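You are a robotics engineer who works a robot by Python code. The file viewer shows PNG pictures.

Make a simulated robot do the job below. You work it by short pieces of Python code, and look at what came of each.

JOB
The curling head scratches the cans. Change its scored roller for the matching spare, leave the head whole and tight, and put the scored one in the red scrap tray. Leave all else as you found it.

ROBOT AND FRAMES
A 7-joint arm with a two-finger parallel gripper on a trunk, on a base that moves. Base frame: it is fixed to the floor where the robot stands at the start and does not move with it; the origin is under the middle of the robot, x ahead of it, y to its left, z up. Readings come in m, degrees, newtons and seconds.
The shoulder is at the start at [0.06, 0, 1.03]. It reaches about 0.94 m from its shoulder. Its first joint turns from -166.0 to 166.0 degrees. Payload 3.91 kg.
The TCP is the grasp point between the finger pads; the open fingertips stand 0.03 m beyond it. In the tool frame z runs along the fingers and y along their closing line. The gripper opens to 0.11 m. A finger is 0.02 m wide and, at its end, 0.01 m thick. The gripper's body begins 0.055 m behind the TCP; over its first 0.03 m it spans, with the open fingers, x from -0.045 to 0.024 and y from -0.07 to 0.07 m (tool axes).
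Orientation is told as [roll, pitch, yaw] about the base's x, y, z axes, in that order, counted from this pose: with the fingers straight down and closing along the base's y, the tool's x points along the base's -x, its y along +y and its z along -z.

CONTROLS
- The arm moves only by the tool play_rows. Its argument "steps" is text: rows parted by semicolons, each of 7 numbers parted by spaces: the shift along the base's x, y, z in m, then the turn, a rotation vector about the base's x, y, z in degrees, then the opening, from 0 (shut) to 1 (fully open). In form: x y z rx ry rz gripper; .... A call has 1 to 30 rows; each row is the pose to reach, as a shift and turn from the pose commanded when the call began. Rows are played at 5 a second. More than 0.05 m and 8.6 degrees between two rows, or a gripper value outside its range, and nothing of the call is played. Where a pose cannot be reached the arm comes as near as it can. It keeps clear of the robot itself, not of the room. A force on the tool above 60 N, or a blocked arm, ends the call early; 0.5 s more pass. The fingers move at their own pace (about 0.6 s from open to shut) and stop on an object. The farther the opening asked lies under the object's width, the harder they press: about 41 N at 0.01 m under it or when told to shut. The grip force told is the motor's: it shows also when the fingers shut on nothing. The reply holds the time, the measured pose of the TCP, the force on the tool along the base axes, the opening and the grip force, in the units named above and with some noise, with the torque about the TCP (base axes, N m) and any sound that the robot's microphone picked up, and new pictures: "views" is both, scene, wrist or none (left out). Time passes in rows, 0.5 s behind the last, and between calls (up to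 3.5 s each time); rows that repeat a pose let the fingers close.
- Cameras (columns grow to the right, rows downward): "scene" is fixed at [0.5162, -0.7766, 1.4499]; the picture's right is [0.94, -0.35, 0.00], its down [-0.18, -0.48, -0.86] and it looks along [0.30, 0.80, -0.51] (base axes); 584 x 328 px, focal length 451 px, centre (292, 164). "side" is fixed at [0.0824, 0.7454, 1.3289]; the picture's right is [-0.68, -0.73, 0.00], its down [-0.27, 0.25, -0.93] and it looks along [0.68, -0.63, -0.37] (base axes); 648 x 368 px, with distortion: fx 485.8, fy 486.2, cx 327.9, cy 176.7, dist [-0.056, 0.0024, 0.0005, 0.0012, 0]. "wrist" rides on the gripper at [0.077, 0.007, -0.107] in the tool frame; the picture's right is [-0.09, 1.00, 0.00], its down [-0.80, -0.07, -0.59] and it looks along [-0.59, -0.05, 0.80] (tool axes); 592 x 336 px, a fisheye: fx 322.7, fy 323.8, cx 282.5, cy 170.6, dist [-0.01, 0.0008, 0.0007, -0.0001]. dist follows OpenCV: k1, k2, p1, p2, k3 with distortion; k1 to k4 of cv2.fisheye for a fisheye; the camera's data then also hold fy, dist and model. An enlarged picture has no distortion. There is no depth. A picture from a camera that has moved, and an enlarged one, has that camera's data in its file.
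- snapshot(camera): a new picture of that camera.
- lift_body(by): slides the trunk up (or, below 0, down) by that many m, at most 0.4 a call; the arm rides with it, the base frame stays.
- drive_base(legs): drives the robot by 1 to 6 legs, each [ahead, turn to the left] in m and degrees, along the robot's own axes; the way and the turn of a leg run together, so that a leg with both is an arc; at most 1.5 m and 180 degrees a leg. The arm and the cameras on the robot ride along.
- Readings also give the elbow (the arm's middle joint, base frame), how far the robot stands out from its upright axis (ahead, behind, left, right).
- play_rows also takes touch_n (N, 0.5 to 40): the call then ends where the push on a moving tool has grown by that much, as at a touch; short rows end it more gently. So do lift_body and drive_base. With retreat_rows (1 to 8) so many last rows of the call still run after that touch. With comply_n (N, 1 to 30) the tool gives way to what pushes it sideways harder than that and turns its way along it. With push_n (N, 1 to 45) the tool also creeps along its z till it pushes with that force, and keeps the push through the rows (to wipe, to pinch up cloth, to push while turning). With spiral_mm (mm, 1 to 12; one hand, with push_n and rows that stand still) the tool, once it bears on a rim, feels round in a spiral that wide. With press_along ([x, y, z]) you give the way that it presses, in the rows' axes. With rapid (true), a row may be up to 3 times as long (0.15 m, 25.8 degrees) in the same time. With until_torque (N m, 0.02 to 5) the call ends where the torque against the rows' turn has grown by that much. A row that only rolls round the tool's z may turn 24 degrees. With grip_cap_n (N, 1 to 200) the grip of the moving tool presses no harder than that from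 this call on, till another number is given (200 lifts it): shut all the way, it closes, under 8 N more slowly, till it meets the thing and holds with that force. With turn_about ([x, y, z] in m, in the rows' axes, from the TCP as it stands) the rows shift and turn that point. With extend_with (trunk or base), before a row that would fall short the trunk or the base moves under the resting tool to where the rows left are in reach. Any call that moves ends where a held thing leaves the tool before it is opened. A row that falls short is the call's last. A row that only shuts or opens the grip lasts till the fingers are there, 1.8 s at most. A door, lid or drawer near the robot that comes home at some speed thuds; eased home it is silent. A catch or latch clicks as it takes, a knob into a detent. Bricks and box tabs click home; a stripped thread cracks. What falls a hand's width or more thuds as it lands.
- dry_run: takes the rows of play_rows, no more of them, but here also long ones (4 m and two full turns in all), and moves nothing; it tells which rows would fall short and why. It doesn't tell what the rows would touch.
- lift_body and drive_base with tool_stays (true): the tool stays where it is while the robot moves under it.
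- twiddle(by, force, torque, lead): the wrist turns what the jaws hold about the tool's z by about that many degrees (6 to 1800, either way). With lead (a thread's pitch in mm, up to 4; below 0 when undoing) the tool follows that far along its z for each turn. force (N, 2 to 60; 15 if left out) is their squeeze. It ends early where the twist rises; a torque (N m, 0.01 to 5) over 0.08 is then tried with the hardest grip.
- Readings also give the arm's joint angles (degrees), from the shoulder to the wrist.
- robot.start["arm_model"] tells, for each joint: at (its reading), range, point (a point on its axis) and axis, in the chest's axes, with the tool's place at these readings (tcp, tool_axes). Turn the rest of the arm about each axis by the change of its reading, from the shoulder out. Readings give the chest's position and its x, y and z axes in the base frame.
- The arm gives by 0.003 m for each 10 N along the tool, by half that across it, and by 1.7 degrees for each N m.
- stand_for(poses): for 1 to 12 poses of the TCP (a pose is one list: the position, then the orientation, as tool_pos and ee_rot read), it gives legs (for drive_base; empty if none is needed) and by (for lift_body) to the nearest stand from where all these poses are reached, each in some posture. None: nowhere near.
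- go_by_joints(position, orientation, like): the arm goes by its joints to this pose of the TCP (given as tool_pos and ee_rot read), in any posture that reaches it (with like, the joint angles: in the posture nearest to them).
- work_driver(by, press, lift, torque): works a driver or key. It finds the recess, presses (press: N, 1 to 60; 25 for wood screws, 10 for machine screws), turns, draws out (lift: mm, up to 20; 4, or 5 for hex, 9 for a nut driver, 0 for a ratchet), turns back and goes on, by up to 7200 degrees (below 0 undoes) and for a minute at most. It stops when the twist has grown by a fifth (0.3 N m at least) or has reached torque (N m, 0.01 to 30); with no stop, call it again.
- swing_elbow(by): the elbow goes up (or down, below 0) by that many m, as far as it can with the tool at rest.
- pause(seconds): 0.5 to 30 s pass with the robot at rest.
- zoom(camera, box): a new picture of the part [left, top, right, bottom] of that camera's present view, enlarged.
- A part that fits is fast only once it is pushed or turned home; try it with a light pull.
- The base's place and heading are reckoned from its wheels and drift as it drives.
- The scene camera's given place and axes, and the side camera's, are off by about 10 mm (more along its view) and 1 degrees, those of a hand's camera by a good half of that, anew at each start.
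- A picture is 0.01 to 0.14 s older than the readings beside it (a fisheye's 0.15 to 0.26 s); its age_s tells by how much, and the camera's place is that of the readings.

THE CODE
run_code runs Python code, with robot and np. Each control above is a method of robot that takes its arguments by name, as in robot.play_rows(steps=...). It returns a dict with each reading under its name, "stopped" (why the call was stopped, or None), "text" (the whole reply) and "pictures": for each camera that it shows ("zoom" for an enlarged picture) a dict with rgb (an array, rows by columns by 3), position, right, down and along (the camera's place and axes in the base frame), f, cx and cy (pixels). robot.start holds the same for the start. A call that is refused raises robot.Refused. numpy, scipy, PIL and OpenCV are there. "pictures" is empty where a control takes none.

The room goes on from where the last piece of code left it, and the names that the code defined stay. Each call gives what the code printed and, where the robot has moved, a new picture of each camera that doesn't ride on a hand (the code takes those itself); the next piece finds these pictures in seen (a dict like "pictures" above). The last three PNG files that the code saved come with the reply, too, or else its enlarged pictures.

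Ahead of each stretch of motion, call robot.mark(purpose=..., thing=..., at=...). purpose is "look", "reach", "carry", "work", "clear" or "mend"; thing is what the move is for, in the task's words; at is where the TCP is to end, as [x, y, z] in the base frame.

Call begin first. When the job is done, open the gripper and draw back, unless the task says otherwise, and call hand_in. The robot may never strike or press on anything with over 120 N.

Request:
begin()

```text
The code runs in /workdir/runs/start0.
t: 0.0
tool_pos: [0.4046, -0.0774, 1.0316]
ee_rot: [-0.1, -0.1, 0.0]
force: [0.4, 0.5, -0.1]
moment: [-0.04, -0.01, 0.02]
gripper_width: 0.1099
grip_force: 0.1
joint angles: [11.8, 1.3, -0.9, 124.2, 0.0, 54.5, -12.7]
elbow: [0.1053, -0.0094, 1.4106]
trunk travel left (down, up): [-0.475, 0.135]
robot x, y, heading: [0.0013, -0.0013, 0.1]
stands out: [0.456, 0.25, 0.258, 0.258]
chest position: [-0.0002, -0.0011, 1.0299]
chest axes: [[1.0, 0.0, 0.0], [0.0, 1.0, -0.0001], [0.0, 0.0001, 1.0]]
at 0 s; pictures: scene, side
```

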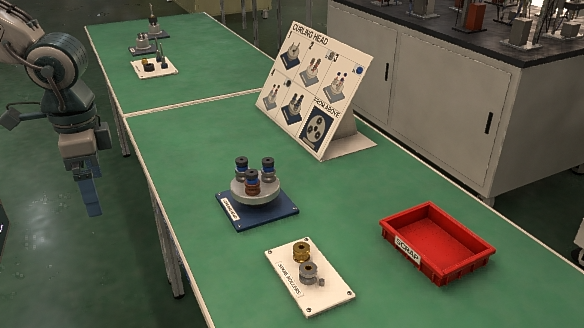

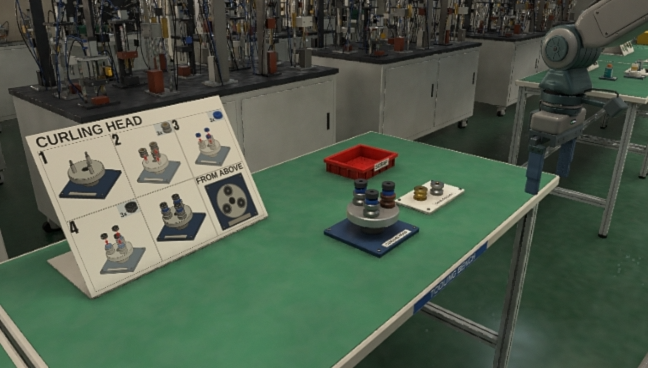

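```python
from PIL import Image
import json
def save(p,name): Image.fromarray(p['rgb']).save(name)
print(robot.start.keys())
print(robot.start['arm_model'])
for k,p in robot.start['pictures'].items(): print(k,{a:b for a,b in p.items() if a!='rgb'})
z=robot.zoom(camera='side',box=[20,90,280,300]); save(z['pictures']['zoom'],'a.png');print(z['pictures']['zoom']['rgb'].shape)
z=robot.zoom(camera='scene',box=[205,145,305,235]); save(z['pictures']['zoom'],'b.png')
z=robot.zoom(camera='scene',box=[260,230,360,320]); save(z['pictures']['zoom'],'c.png')
print({a:b for a,b in z['pictures']['zoom'].items() if a!='rgb'})
```

```text
dict_keys(['stopped', 'text', 't', 'tool_pos', 'ee_rot', 'force', 'moment', 'gripper_width', 'grip_force', 'joint angles', 'elbow', 'trunk travel left (down, up)', 'robot x, y, heading', 'stands out', 'chest position', 'chest axes', 'pictures', 'arm_model'])
{'at': [11.81, 1.26, -0.92, 124.24, 0.01, 54.5, -12.75], 'range': [[-164.0, 164.0], [-84.0, 118.0], [-147.0, 147.0], [2.0, 147.0], [-164.0, 164.0], [-115.0, 115.0], [-172.0, 172.0]], 'point': [[0.06, 0.0, -0.1599], [0.06, -0.0001, 0.0001], [0.0624, -0.0006, 0.114], [0.105, -0.0101, 0.3791], [0.2154, -0.0351, 0.3449], [0.4044, -0.0778, 0.2067], [0.4044, -0.0778, 0.1367]], 'axis': [[0.0, 0.0001, -1.0], [0.2047, 0.9788, 0.0001], [0.0216, -0.0046, 0.9998], [0.2205, 0.9754, -0.0003], [0.7941, -0.1797, -0.5807], [0.2206, 0.9754, -0.0001], [0.0, -0.0001, -1.0]], 'slides': [False, False, False, False, False, False, False], 'tcp': [0.4044, -0.0779, 0.0017], 'tool_axes': [[-1.0, -0.0001, 0.0], [-0.0001, 1.0, -0.0001], [0.0, -0.0001, -1.0]]}
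scene {'position': array([ 0.5162, -0.7766,  1.4499]), 'right': array([ 0.9375, -0.3479,  0.    ]), 'down': array([-0.1784, -0.4808, -0.8585]), 'along': array([ 0.2987,  0.8049, -0.5128]), 'f': 450.6, 'cx': 292.0, 'cy': 164.0, 'age_s': 0.099}
wrist {'position': array([ 0.3262, -0.0705,  1.137 ]), 'right': array([ 0.0881,  0.9961, -0.0018]), 'down': array([ 0.8008, -0.0698,  0.5949]), 'along': array([ 0.5923, -0.0538, -0.8038]), 'f': 322.7, 'cx': 282.5, 'cy': 170.6, 'fy': 323.8, 'dist': array([-0.01  ,  0.0008,  0.0007, -0.0001]), 'model': 'fisheye', 'age_s': 0.212}
side {'position': array([0.0824, 0.7454, 1.3289]), 'right': array([-0.6784, -0.7347,  0.    ]), 'down': array([-0.2699,  0.2492, -0.9301]), 'along': array([ 0.6834, -0.6309, -0.3673]), 'f': 485.8, 'cx': 327.9, 'cy': 176.7, 'fy': 486.2, 'dist': array([-0.056 ,  0.0024,  0.0005,  0.0012,  0.    ]), 'model': 'radial', 'age_s': 0.085}
(372, 648, 3)
{'position': array([ 0.5162, -0.7766,  1.4499]), 'right': array([ 0.9375, -0.3479,  0.    ]), 'down': array([-0.1784, -0.4808, -0.8585]), 'along': array([ 0.2987,  0.8049, -0.5128]), 'f': 1642.1, 'cx': 226.4, 'cy': -240.5, 'age_s': 0.099}
at 0 s; pictures: a.png, b.png, c.png
```

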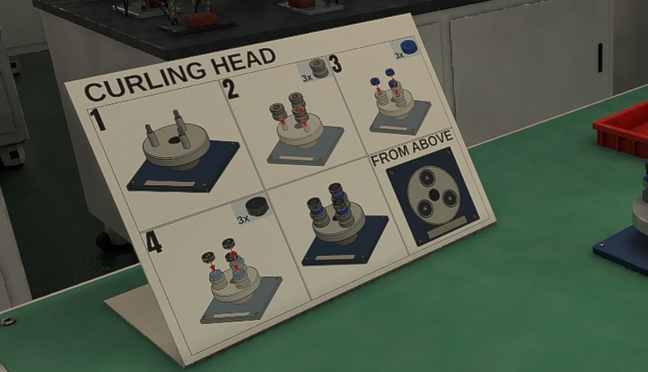

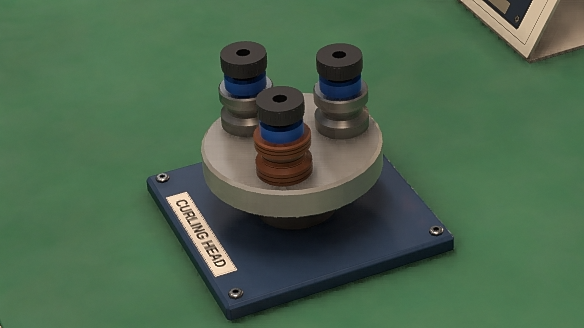

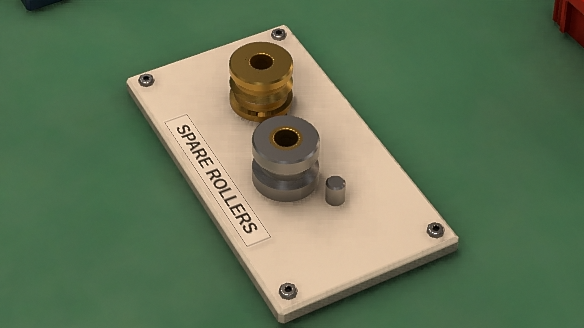

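```python
Z={}
def zm(cam,box,name):
    z=robot.zoom(camera=cam,box=box)['pictures']['zoom']; Z[name]=z
    im=Image.fromarray(z['rgb']); im=im.resize((im.width*2,im.height*2),Image.LANCZOS); im.save(name+'.png'); return z
zm('side',[318,175,428,237],'s_head');zm('side',[385,165,485,222],'s_spare');zm('scene',[208,150,304,204],'c_head')
```

```text
at 0 s; pictures: s_head.png, s_spare.png, c_head.png
```

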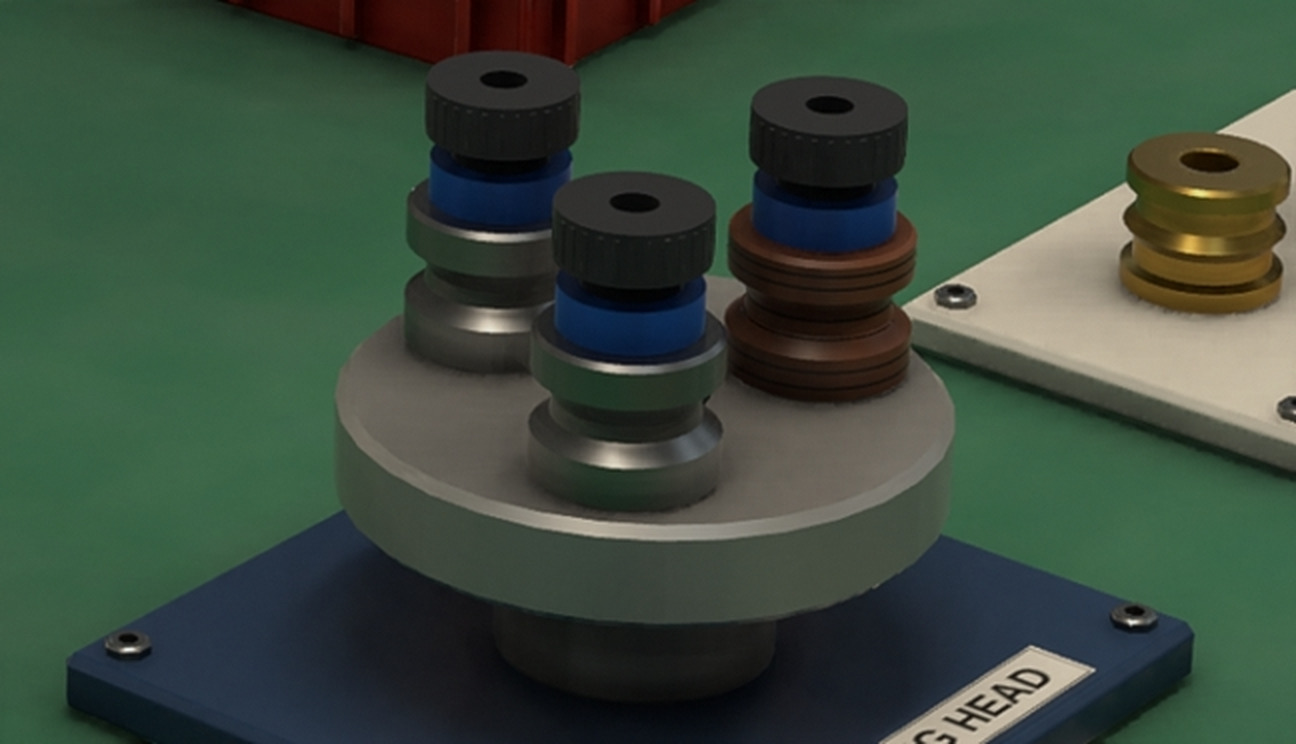

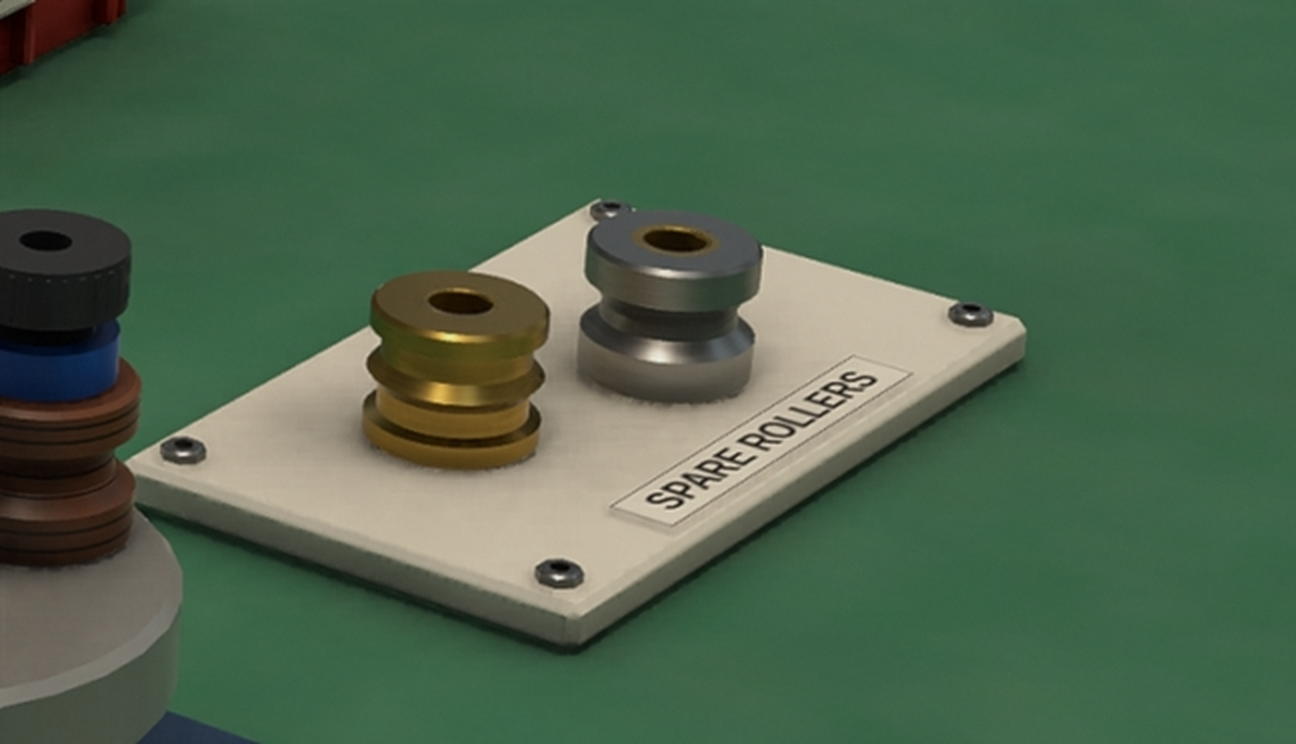

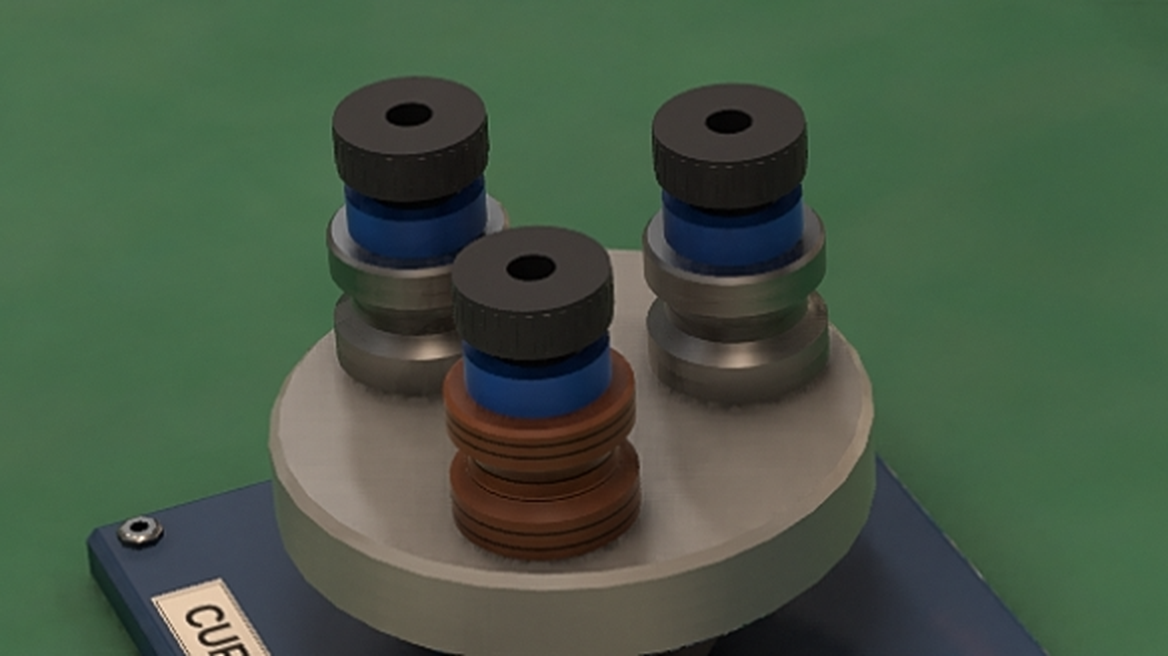

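```python
zm('side',[110,105,240,190],'s_b1');zm('scene',[250,20,380,160],'c_b')
w=robot.snapshot(camera='wrist')['pictures']['wrist']; Image.fromarray(w['rgb']).resize((1184,672),Image.LANCZOS).save('w.png')
```

```text
at 0 s; pictures: s_b1.png, c_b.png, w.png
```

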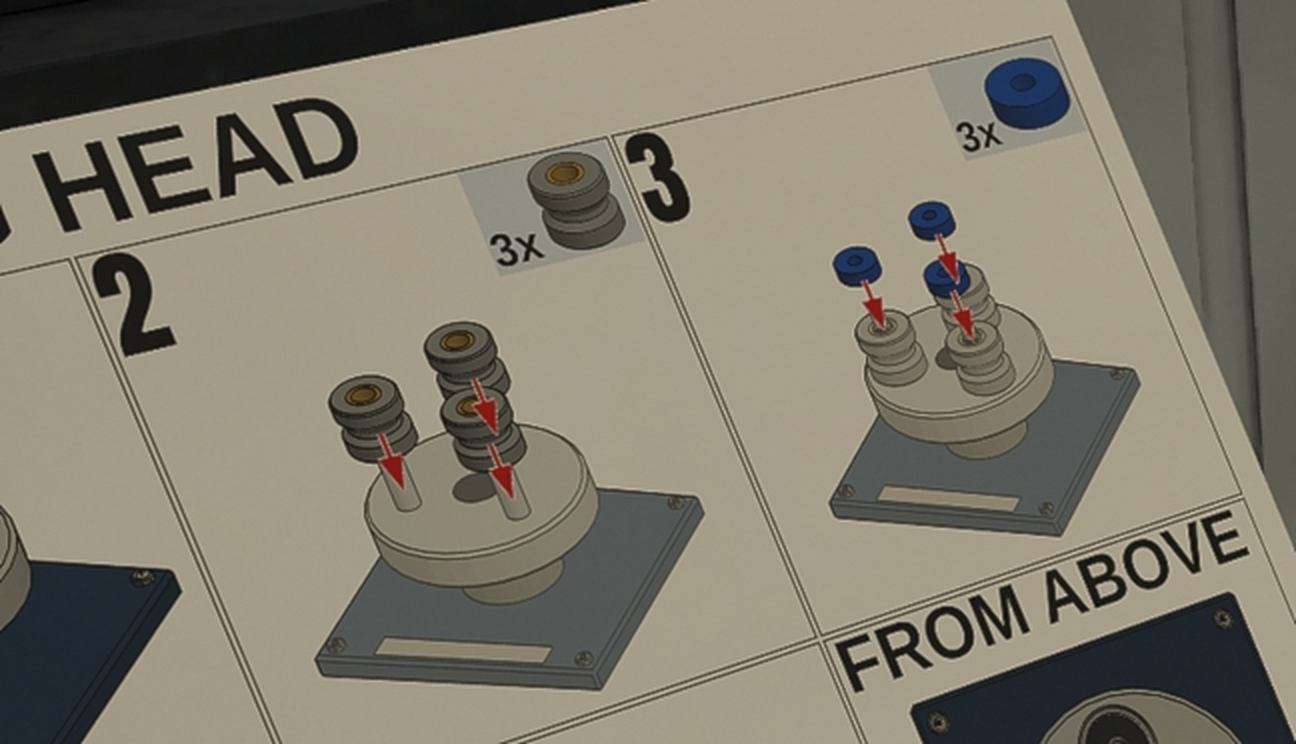

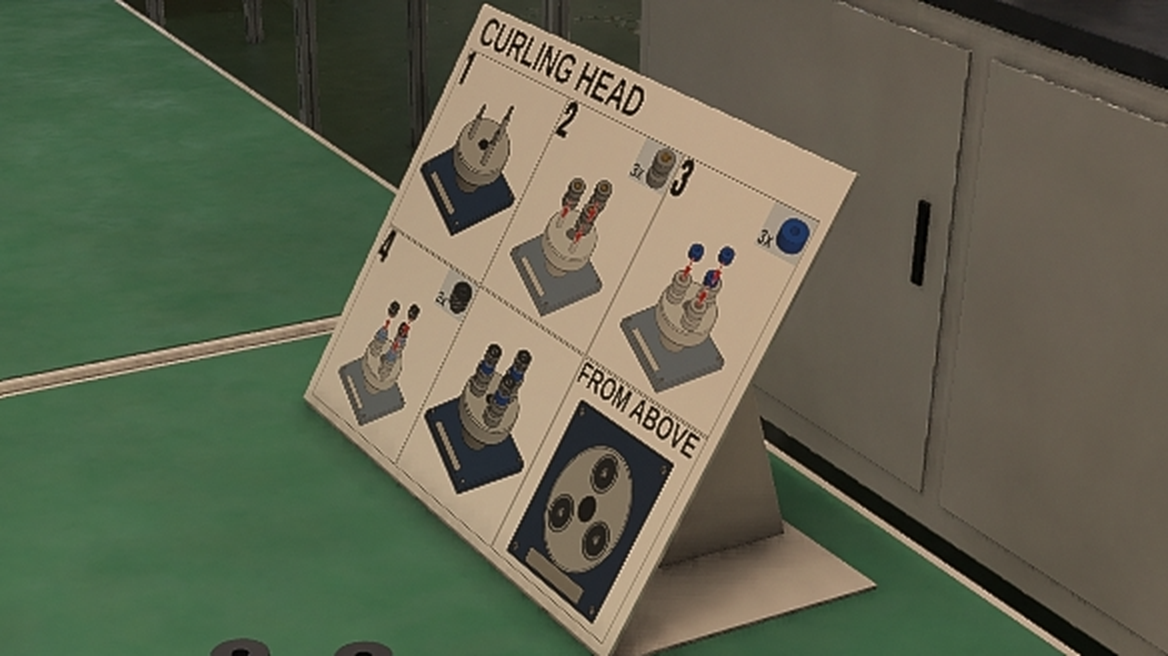

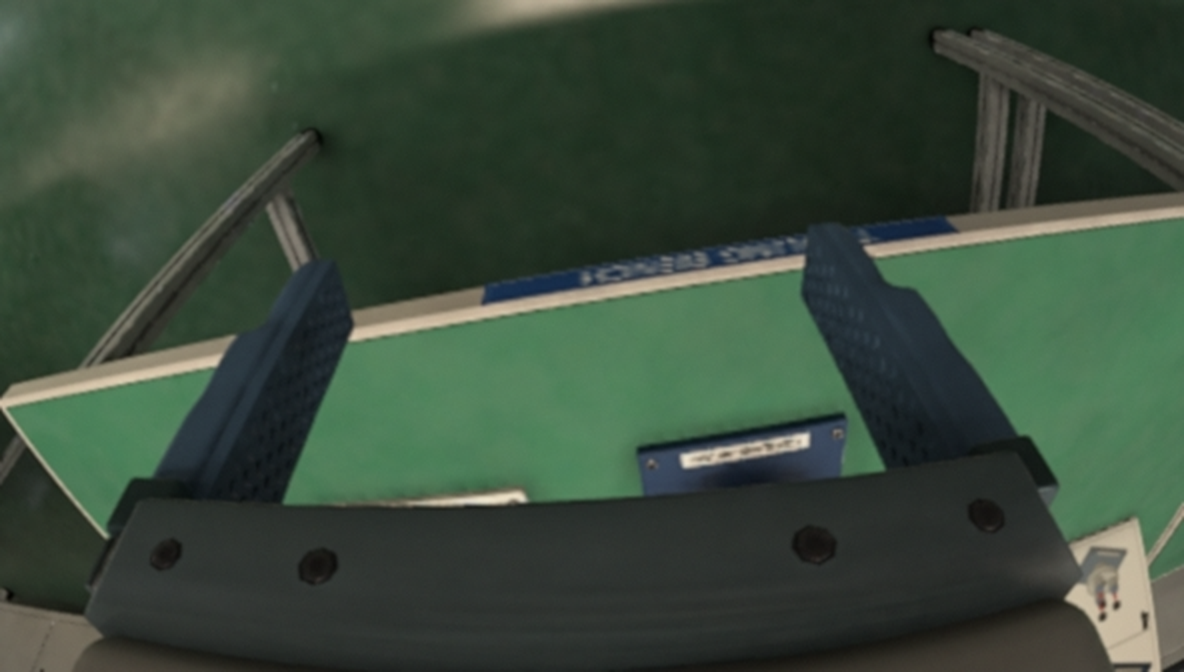

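```python
zm('side',[45,148,135,205],'s_b2');zm('side',[75,190,205,285],'s_b3');zm('scene',[260,233,360,320],'c_spare')
```

```text
at 0 s; pictures: s_b2.png, s_b3.png, c_spare.png
```

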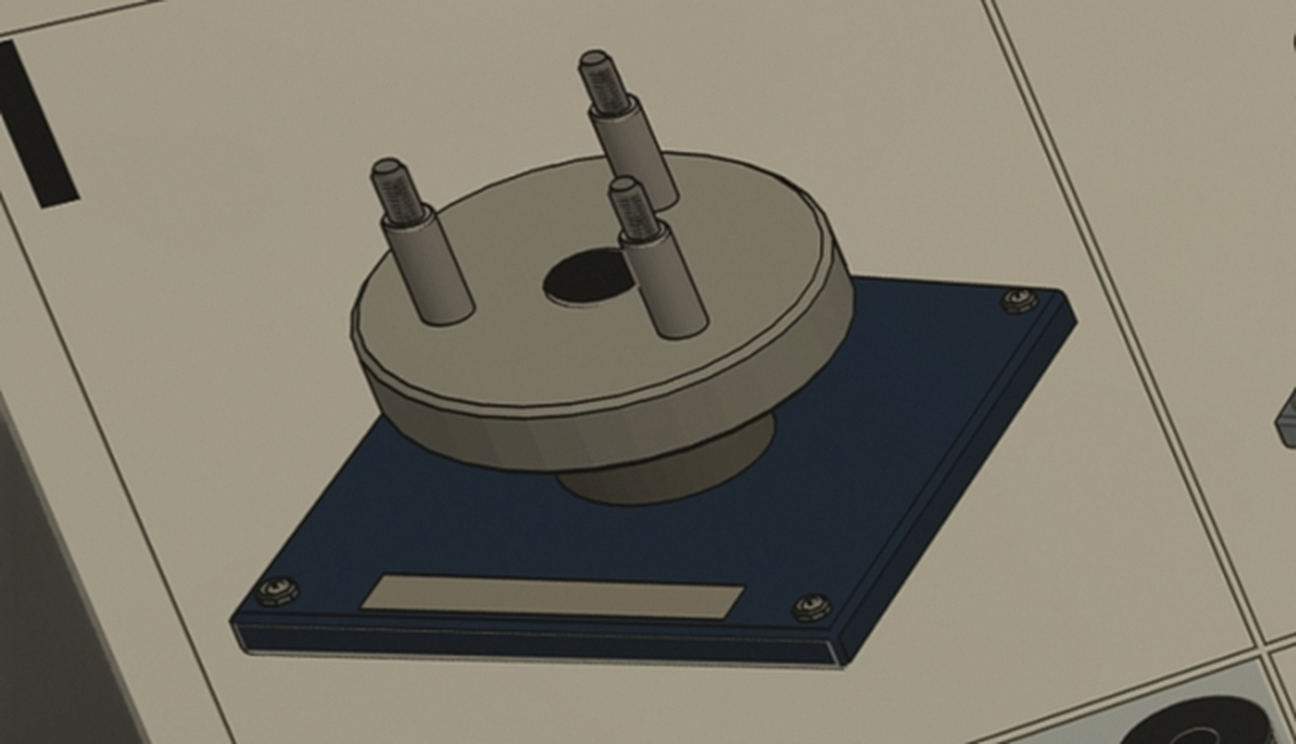

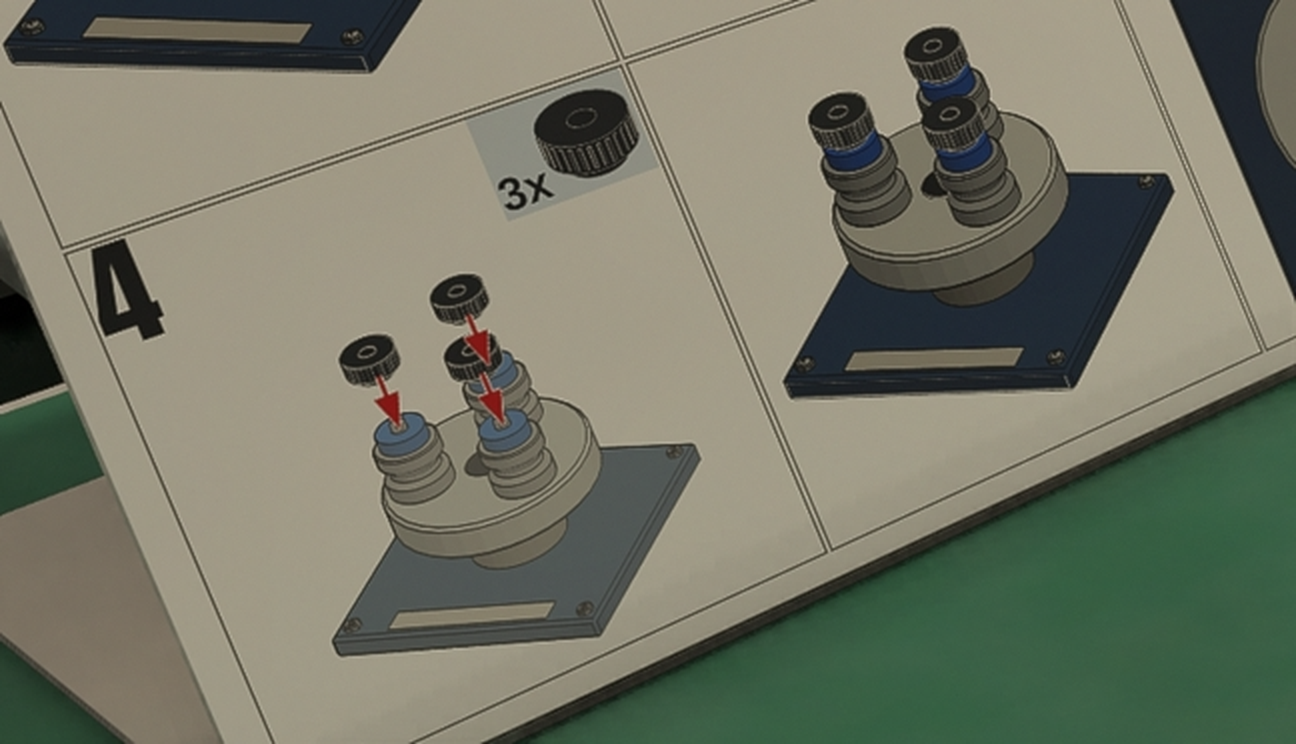

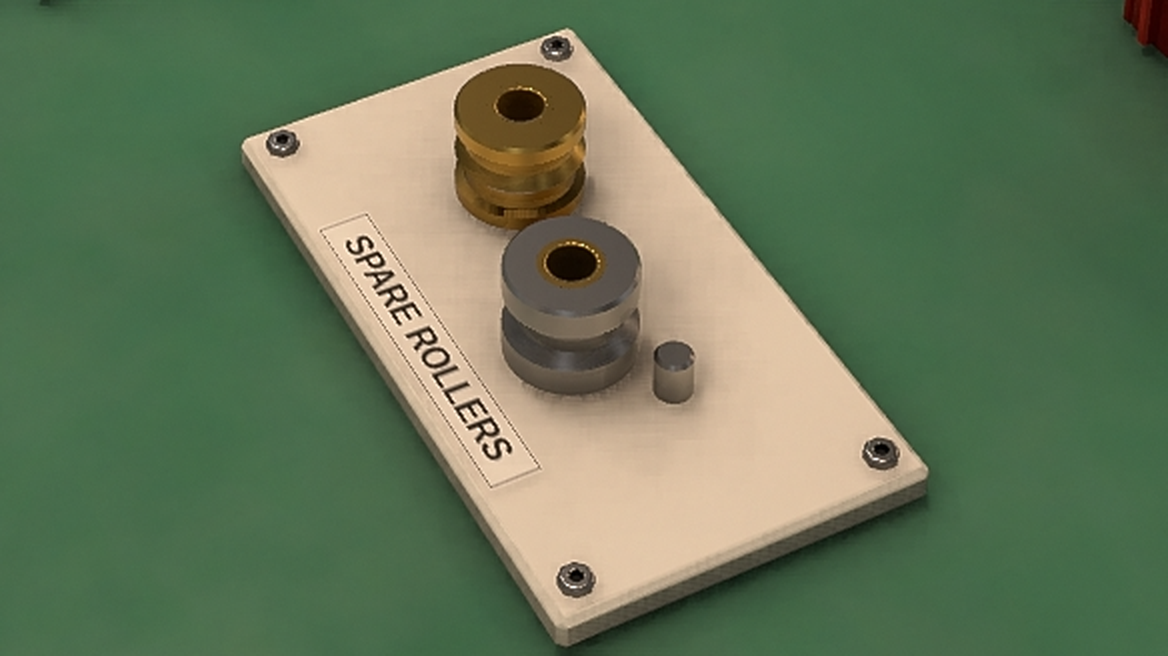

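```python
def ray(z,u,v,s=2):
    u=(u+.5)/s-.5 if False else u/s; v=v/s
    d=z['along']+z['right']*(u-z['cx'])/z['f']+z['down']*(v-z['cy'])/z['f']
    return np.array(z['position']),d/np.linalg.norm(d)
def tri(rs):
    A=np.zeros((3,3));b=np.zeros(3)
    for o,d in rs:
        M=np.eye(3)-np.outer(d,d);A+=M;b+=M@o
    p=np.linalg.solve(A,b)
    return p,[np.linalg.norm(np.cross(p-o,d)) for o,d in rs]
def proj(z,p,s=2):
    q=np.array(p)-z['position'];w=q@z['along']
    return np.array([(z['cx']+z['f']*(q@z['right'])/w)*s,(z['cy']+z['f']*(q@z['down'])/w)*s])
pts={'nutS':(('s_head',829,104),('c_head',531,266)),
'nutA':(('s_head',634,202),('c_head',409,114)),
'nutB':(('s_head',503,78),('c_head',729,121)),
'screw1':(('s_head',1135,611),('c_head',140,526)),
'steel':(('s_spare',674,239),('c_spare',572,262)),
'gold':(('s_spare',461,302),('c_spare',521,104)),
'p1':(('s_spare',560,568),('c_spare',283,139)),
'p2':(('s_spare',183,445),('c_spare',557,44)),
'p3':(('s_spare',970,309),('c_spare',576,575)),
'p4':(('s_spare',610,206),('c_spare',881,449)),
}
P={}
for k,v in pts.items():
    p,e=tri([ray(Z[n],a,b) for n,a,b in v]);P[k]=p;print(k,p.round(4),np.round(e,4))
for a,b in [('nutS','nutA'),('nutS','nutB'),('nutA','nutB'),('p1','p2'),('p3','p4'),('p1','p3'),('p2','p4')]: print(a,b,np.linalg.norm(P[a]-P[b]))
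for n in ['s_head','c_head','c_spare','s_spare']:
    z=Z[n];k='nutS' if 'head' in n else 'steel'; print(n,z['f'],'mm/px',((P[k]-z['position'])@z['along'])/z['f']/2*1000)
```

```text
nutS [0.7077 0.0028 0.9431] [0.0119 0.0119]
nutA [0.7017 0.0613 0.9427] [0.0118 0.0118]
nutB [0.7554 0.0373 0.9435] [0.0115 0.0115]
screw1 [0.6296 0.0235 0.8849] [0.0235 0.0235]
steel [ 0.7418 -0.229   0.8683] [0.013 0.013]
gold [ 0.751  -0.1729  0.8683] [0.013 0.013]
p1 [ 0.6987 -0.1354  0.8416] [0.0135 0.0135]
p2 [ 0.7799 -0.127   0.8427] [0.013 0.013]
p3 [ 0.7155 -0.2952  0.842 ] [0.0135 0.0135]
p4 [ 0.7965 -0.2869  0.8433] [0.0129 0.0129]
nutS nutA 0.05877775097666919
nutS nutB 0.0588411993777992
nutA nutB 0.05879300955235348
p1 p2 0.0816839887779233
p3 p4 0.08147675303328432
p1 p3 0.16069027757397547
p2 p4 0.16075582288961784
s_head 2855.7 mm/px 0.18166140240414153
c_head 2736.9 mm/px 0.17253090917657926
c_spare 1698.8 mm/px 0.23736248631739046
s_spare 3121.5 mm/px 0.1977535917063336
at 0 s; pictures: none, as the robot has not moved
```

```python
zm('side',[492,132,602,196],'s_g0');zm('scene',[40,160,140,220],'c_g0')
z=robot.zoom(camera='wrist',box=[290,170,450,260])['pictures']['zoom'];Z['w_0']=z;Image.fromarray(z['rgb']).resize((1184,672),Image.LANCZOS).save('w_0.png')
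print({a:b for a,b in z.items() if a!='rgb'})
r0=robot.start
for n in ['s_g0','c_g0']:
    for sy in (1,-1):
        print(n,sy,[proj(Z[n],np.array(r0['tool_pos'])+[sx*.01,sy*yy,-.03]).round() for sx in (1,-1) for yy in (.055,.065)])
```

```text
{'position': array([ 0.3262, -0.0705,  1.137 ]), 'right': array([ 0.0881,  0.9961, -0.0018]), 'down': array([ 0.8008, -0.0698,  0.5949]), 'along': array([ 0.5923, -0.0538, -0.8038]), 'f': 1042.5, 'cx': -24.4, 'cy': 133.0, 'age_s': 0.212}
s_g0 1 [array([374., 676.]), array([342., 694.]), array([504., 715.]), array([472., 734.])]
s_g0 -1 [array([697., 496.]), array([724., 481.]), array([821., 529.]), array([848., 514.])]
c_g0 1 [array([608., 290.]), array([609., 259.]), array([477., 314.]), array([478., 282.])]
c_g0 -1 [array([602., 684.]), array([601., 724.]), array([453., 714.]), array([451., 755.])]
at 0 s; pictures: s_g0.png, c_g0.png, w_0.png
```

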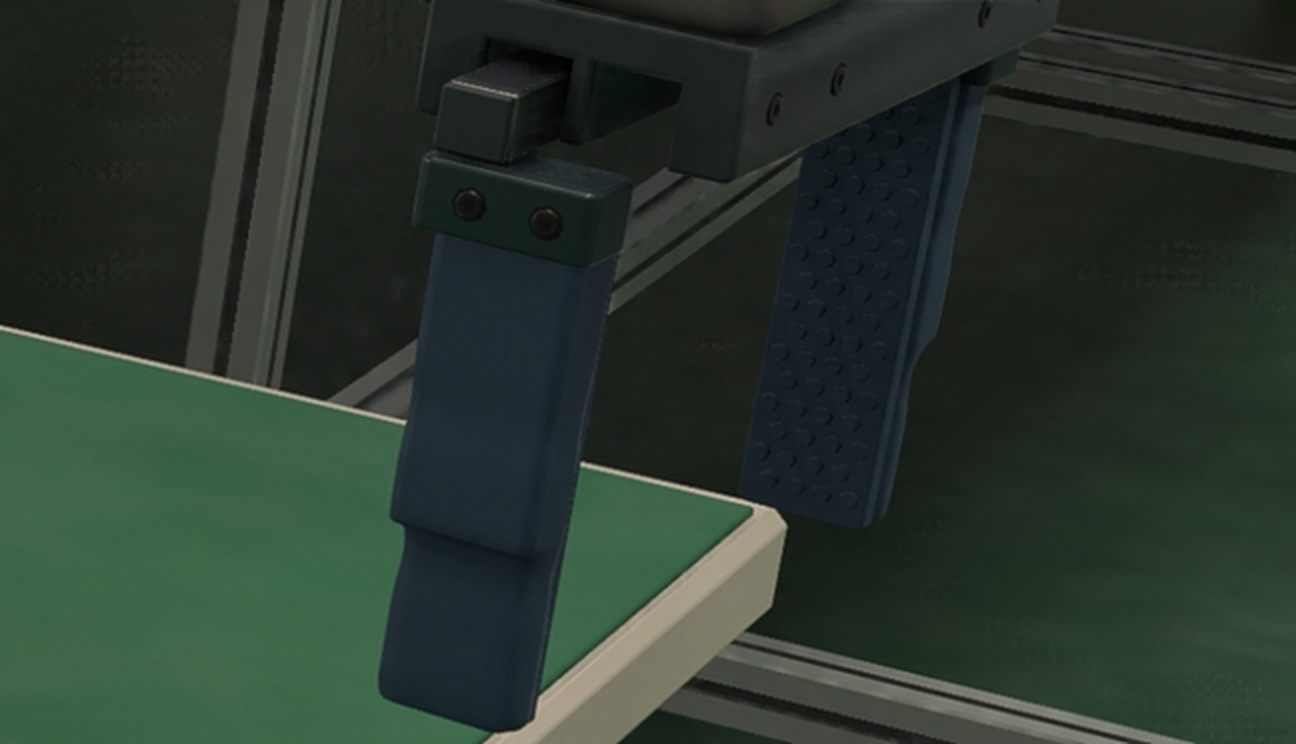

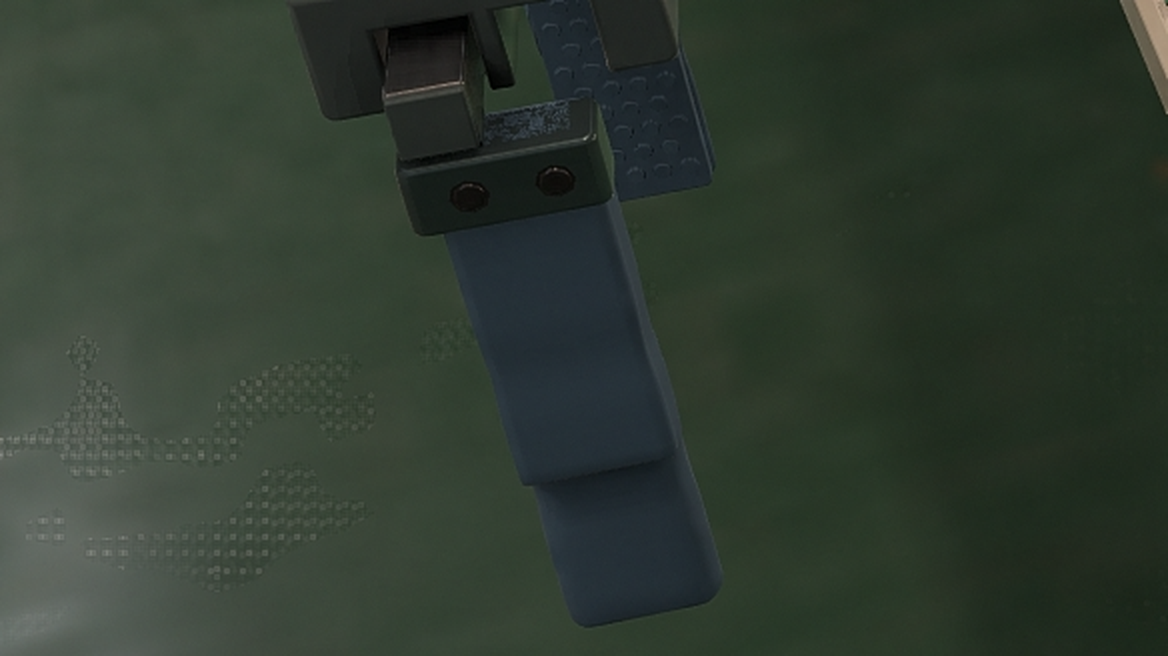

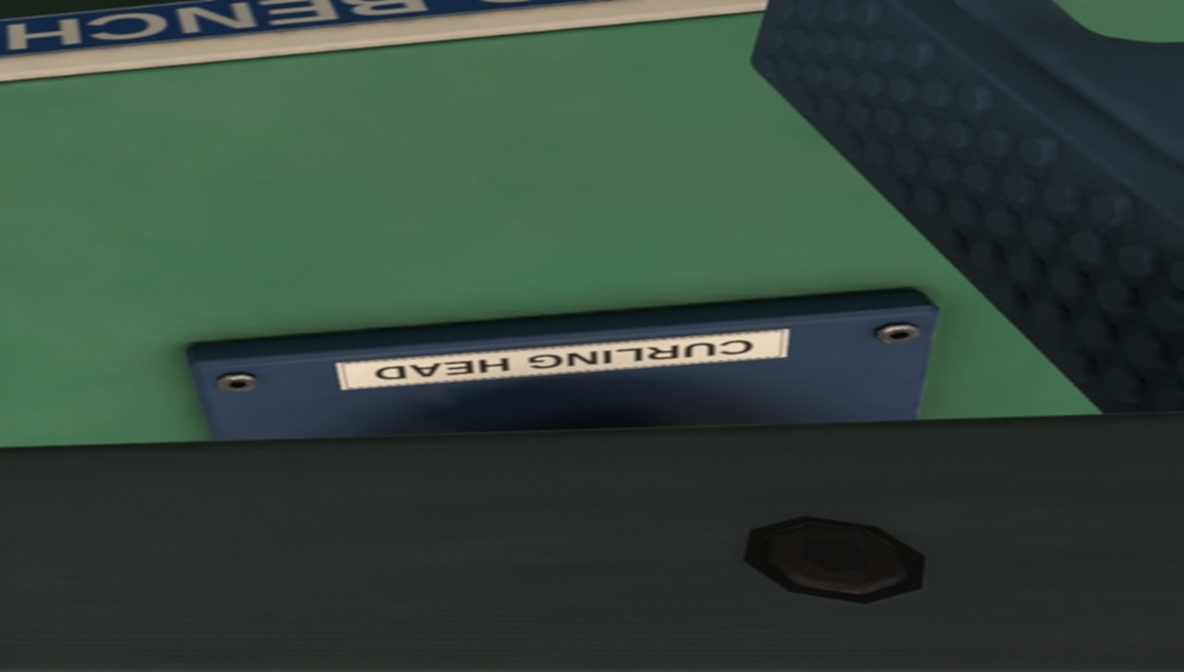

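```python
print(Z['w_0']['rgb'].shape)
zm('scene',[365,195,505,292],'c_tray');zm('side',[310,135,410,190],'s_tray');zm('side',[315,195,430,260],'s_base')
```

```text
(592, 592, 3)
at 0 s; pictures: c_tray.png, s_tray.png, s_base.png
```

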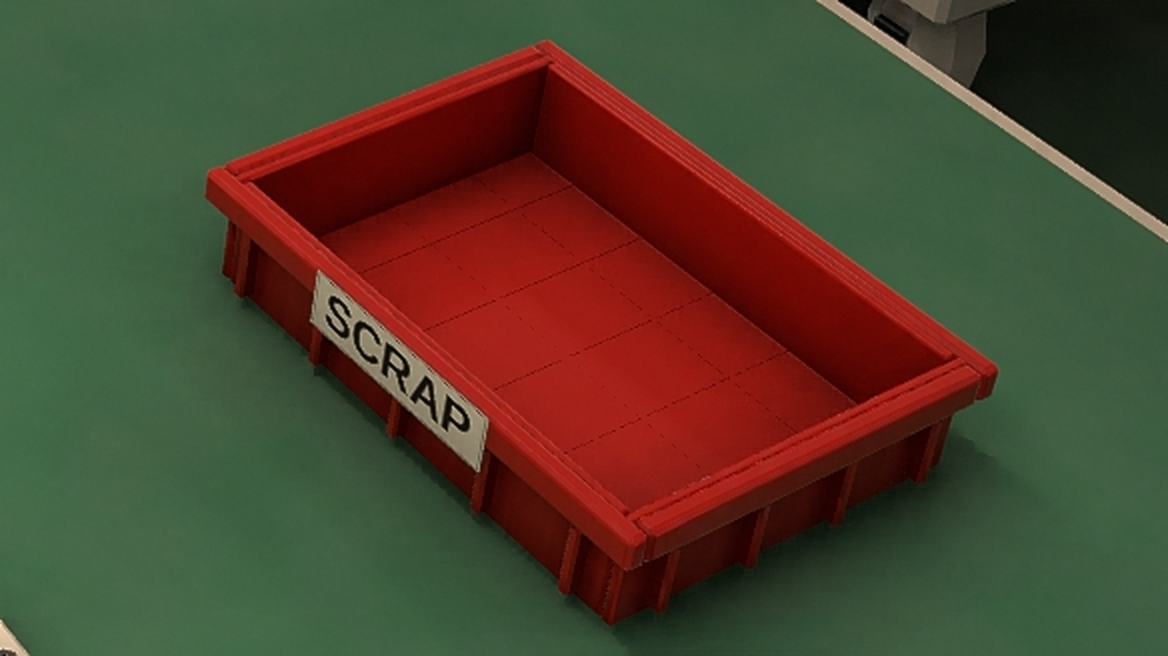

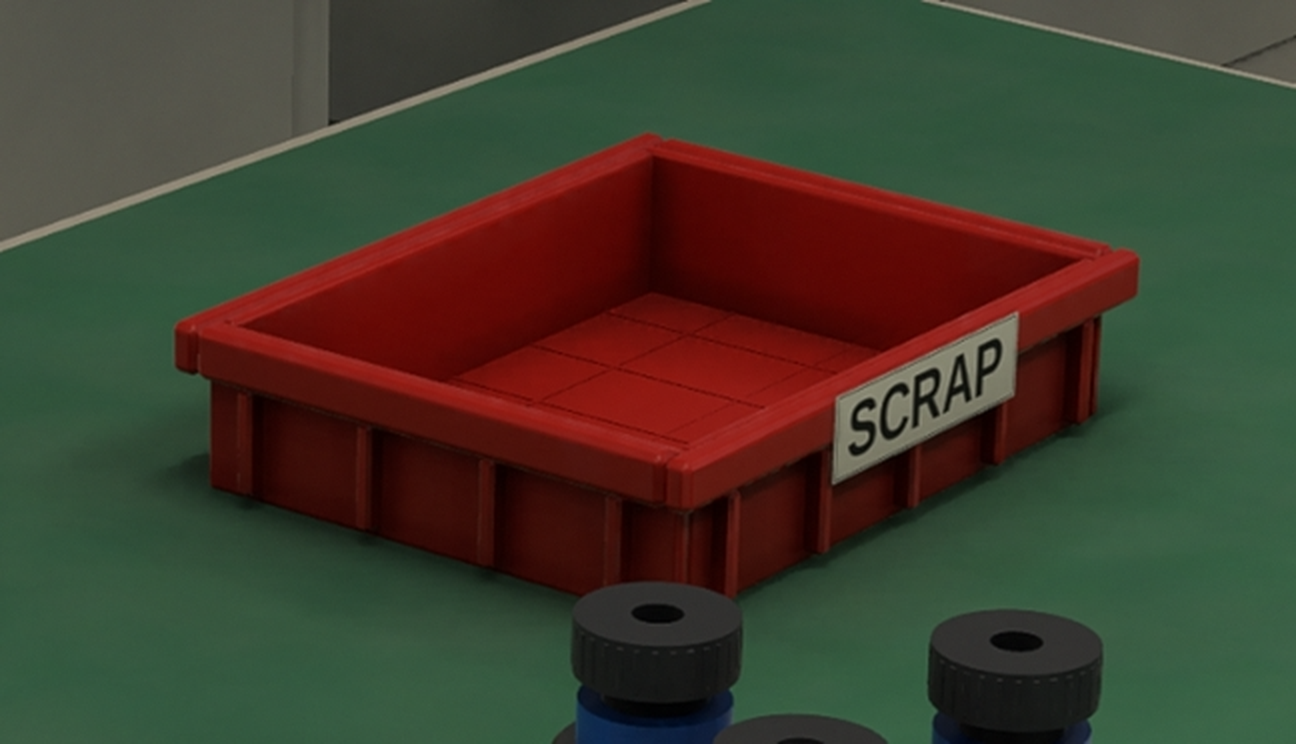

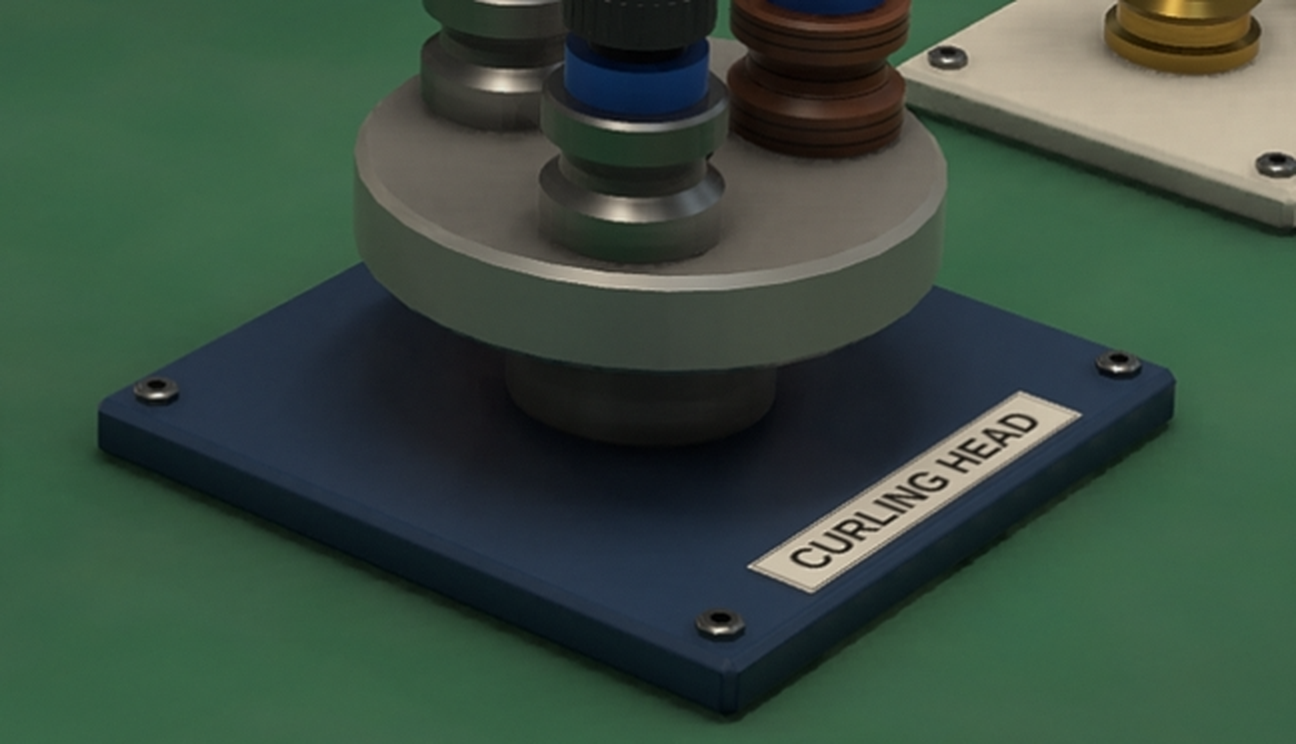

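```python
zm('scene',[205,175,310,235],'c_base');zm('scene',[100,80,290,328],'c_edge');zm('side',[330,150,600,368],'s_edge')
```

```text
at 0 s; pictures: c_base.png, c_edge.png, s_edge.png
```

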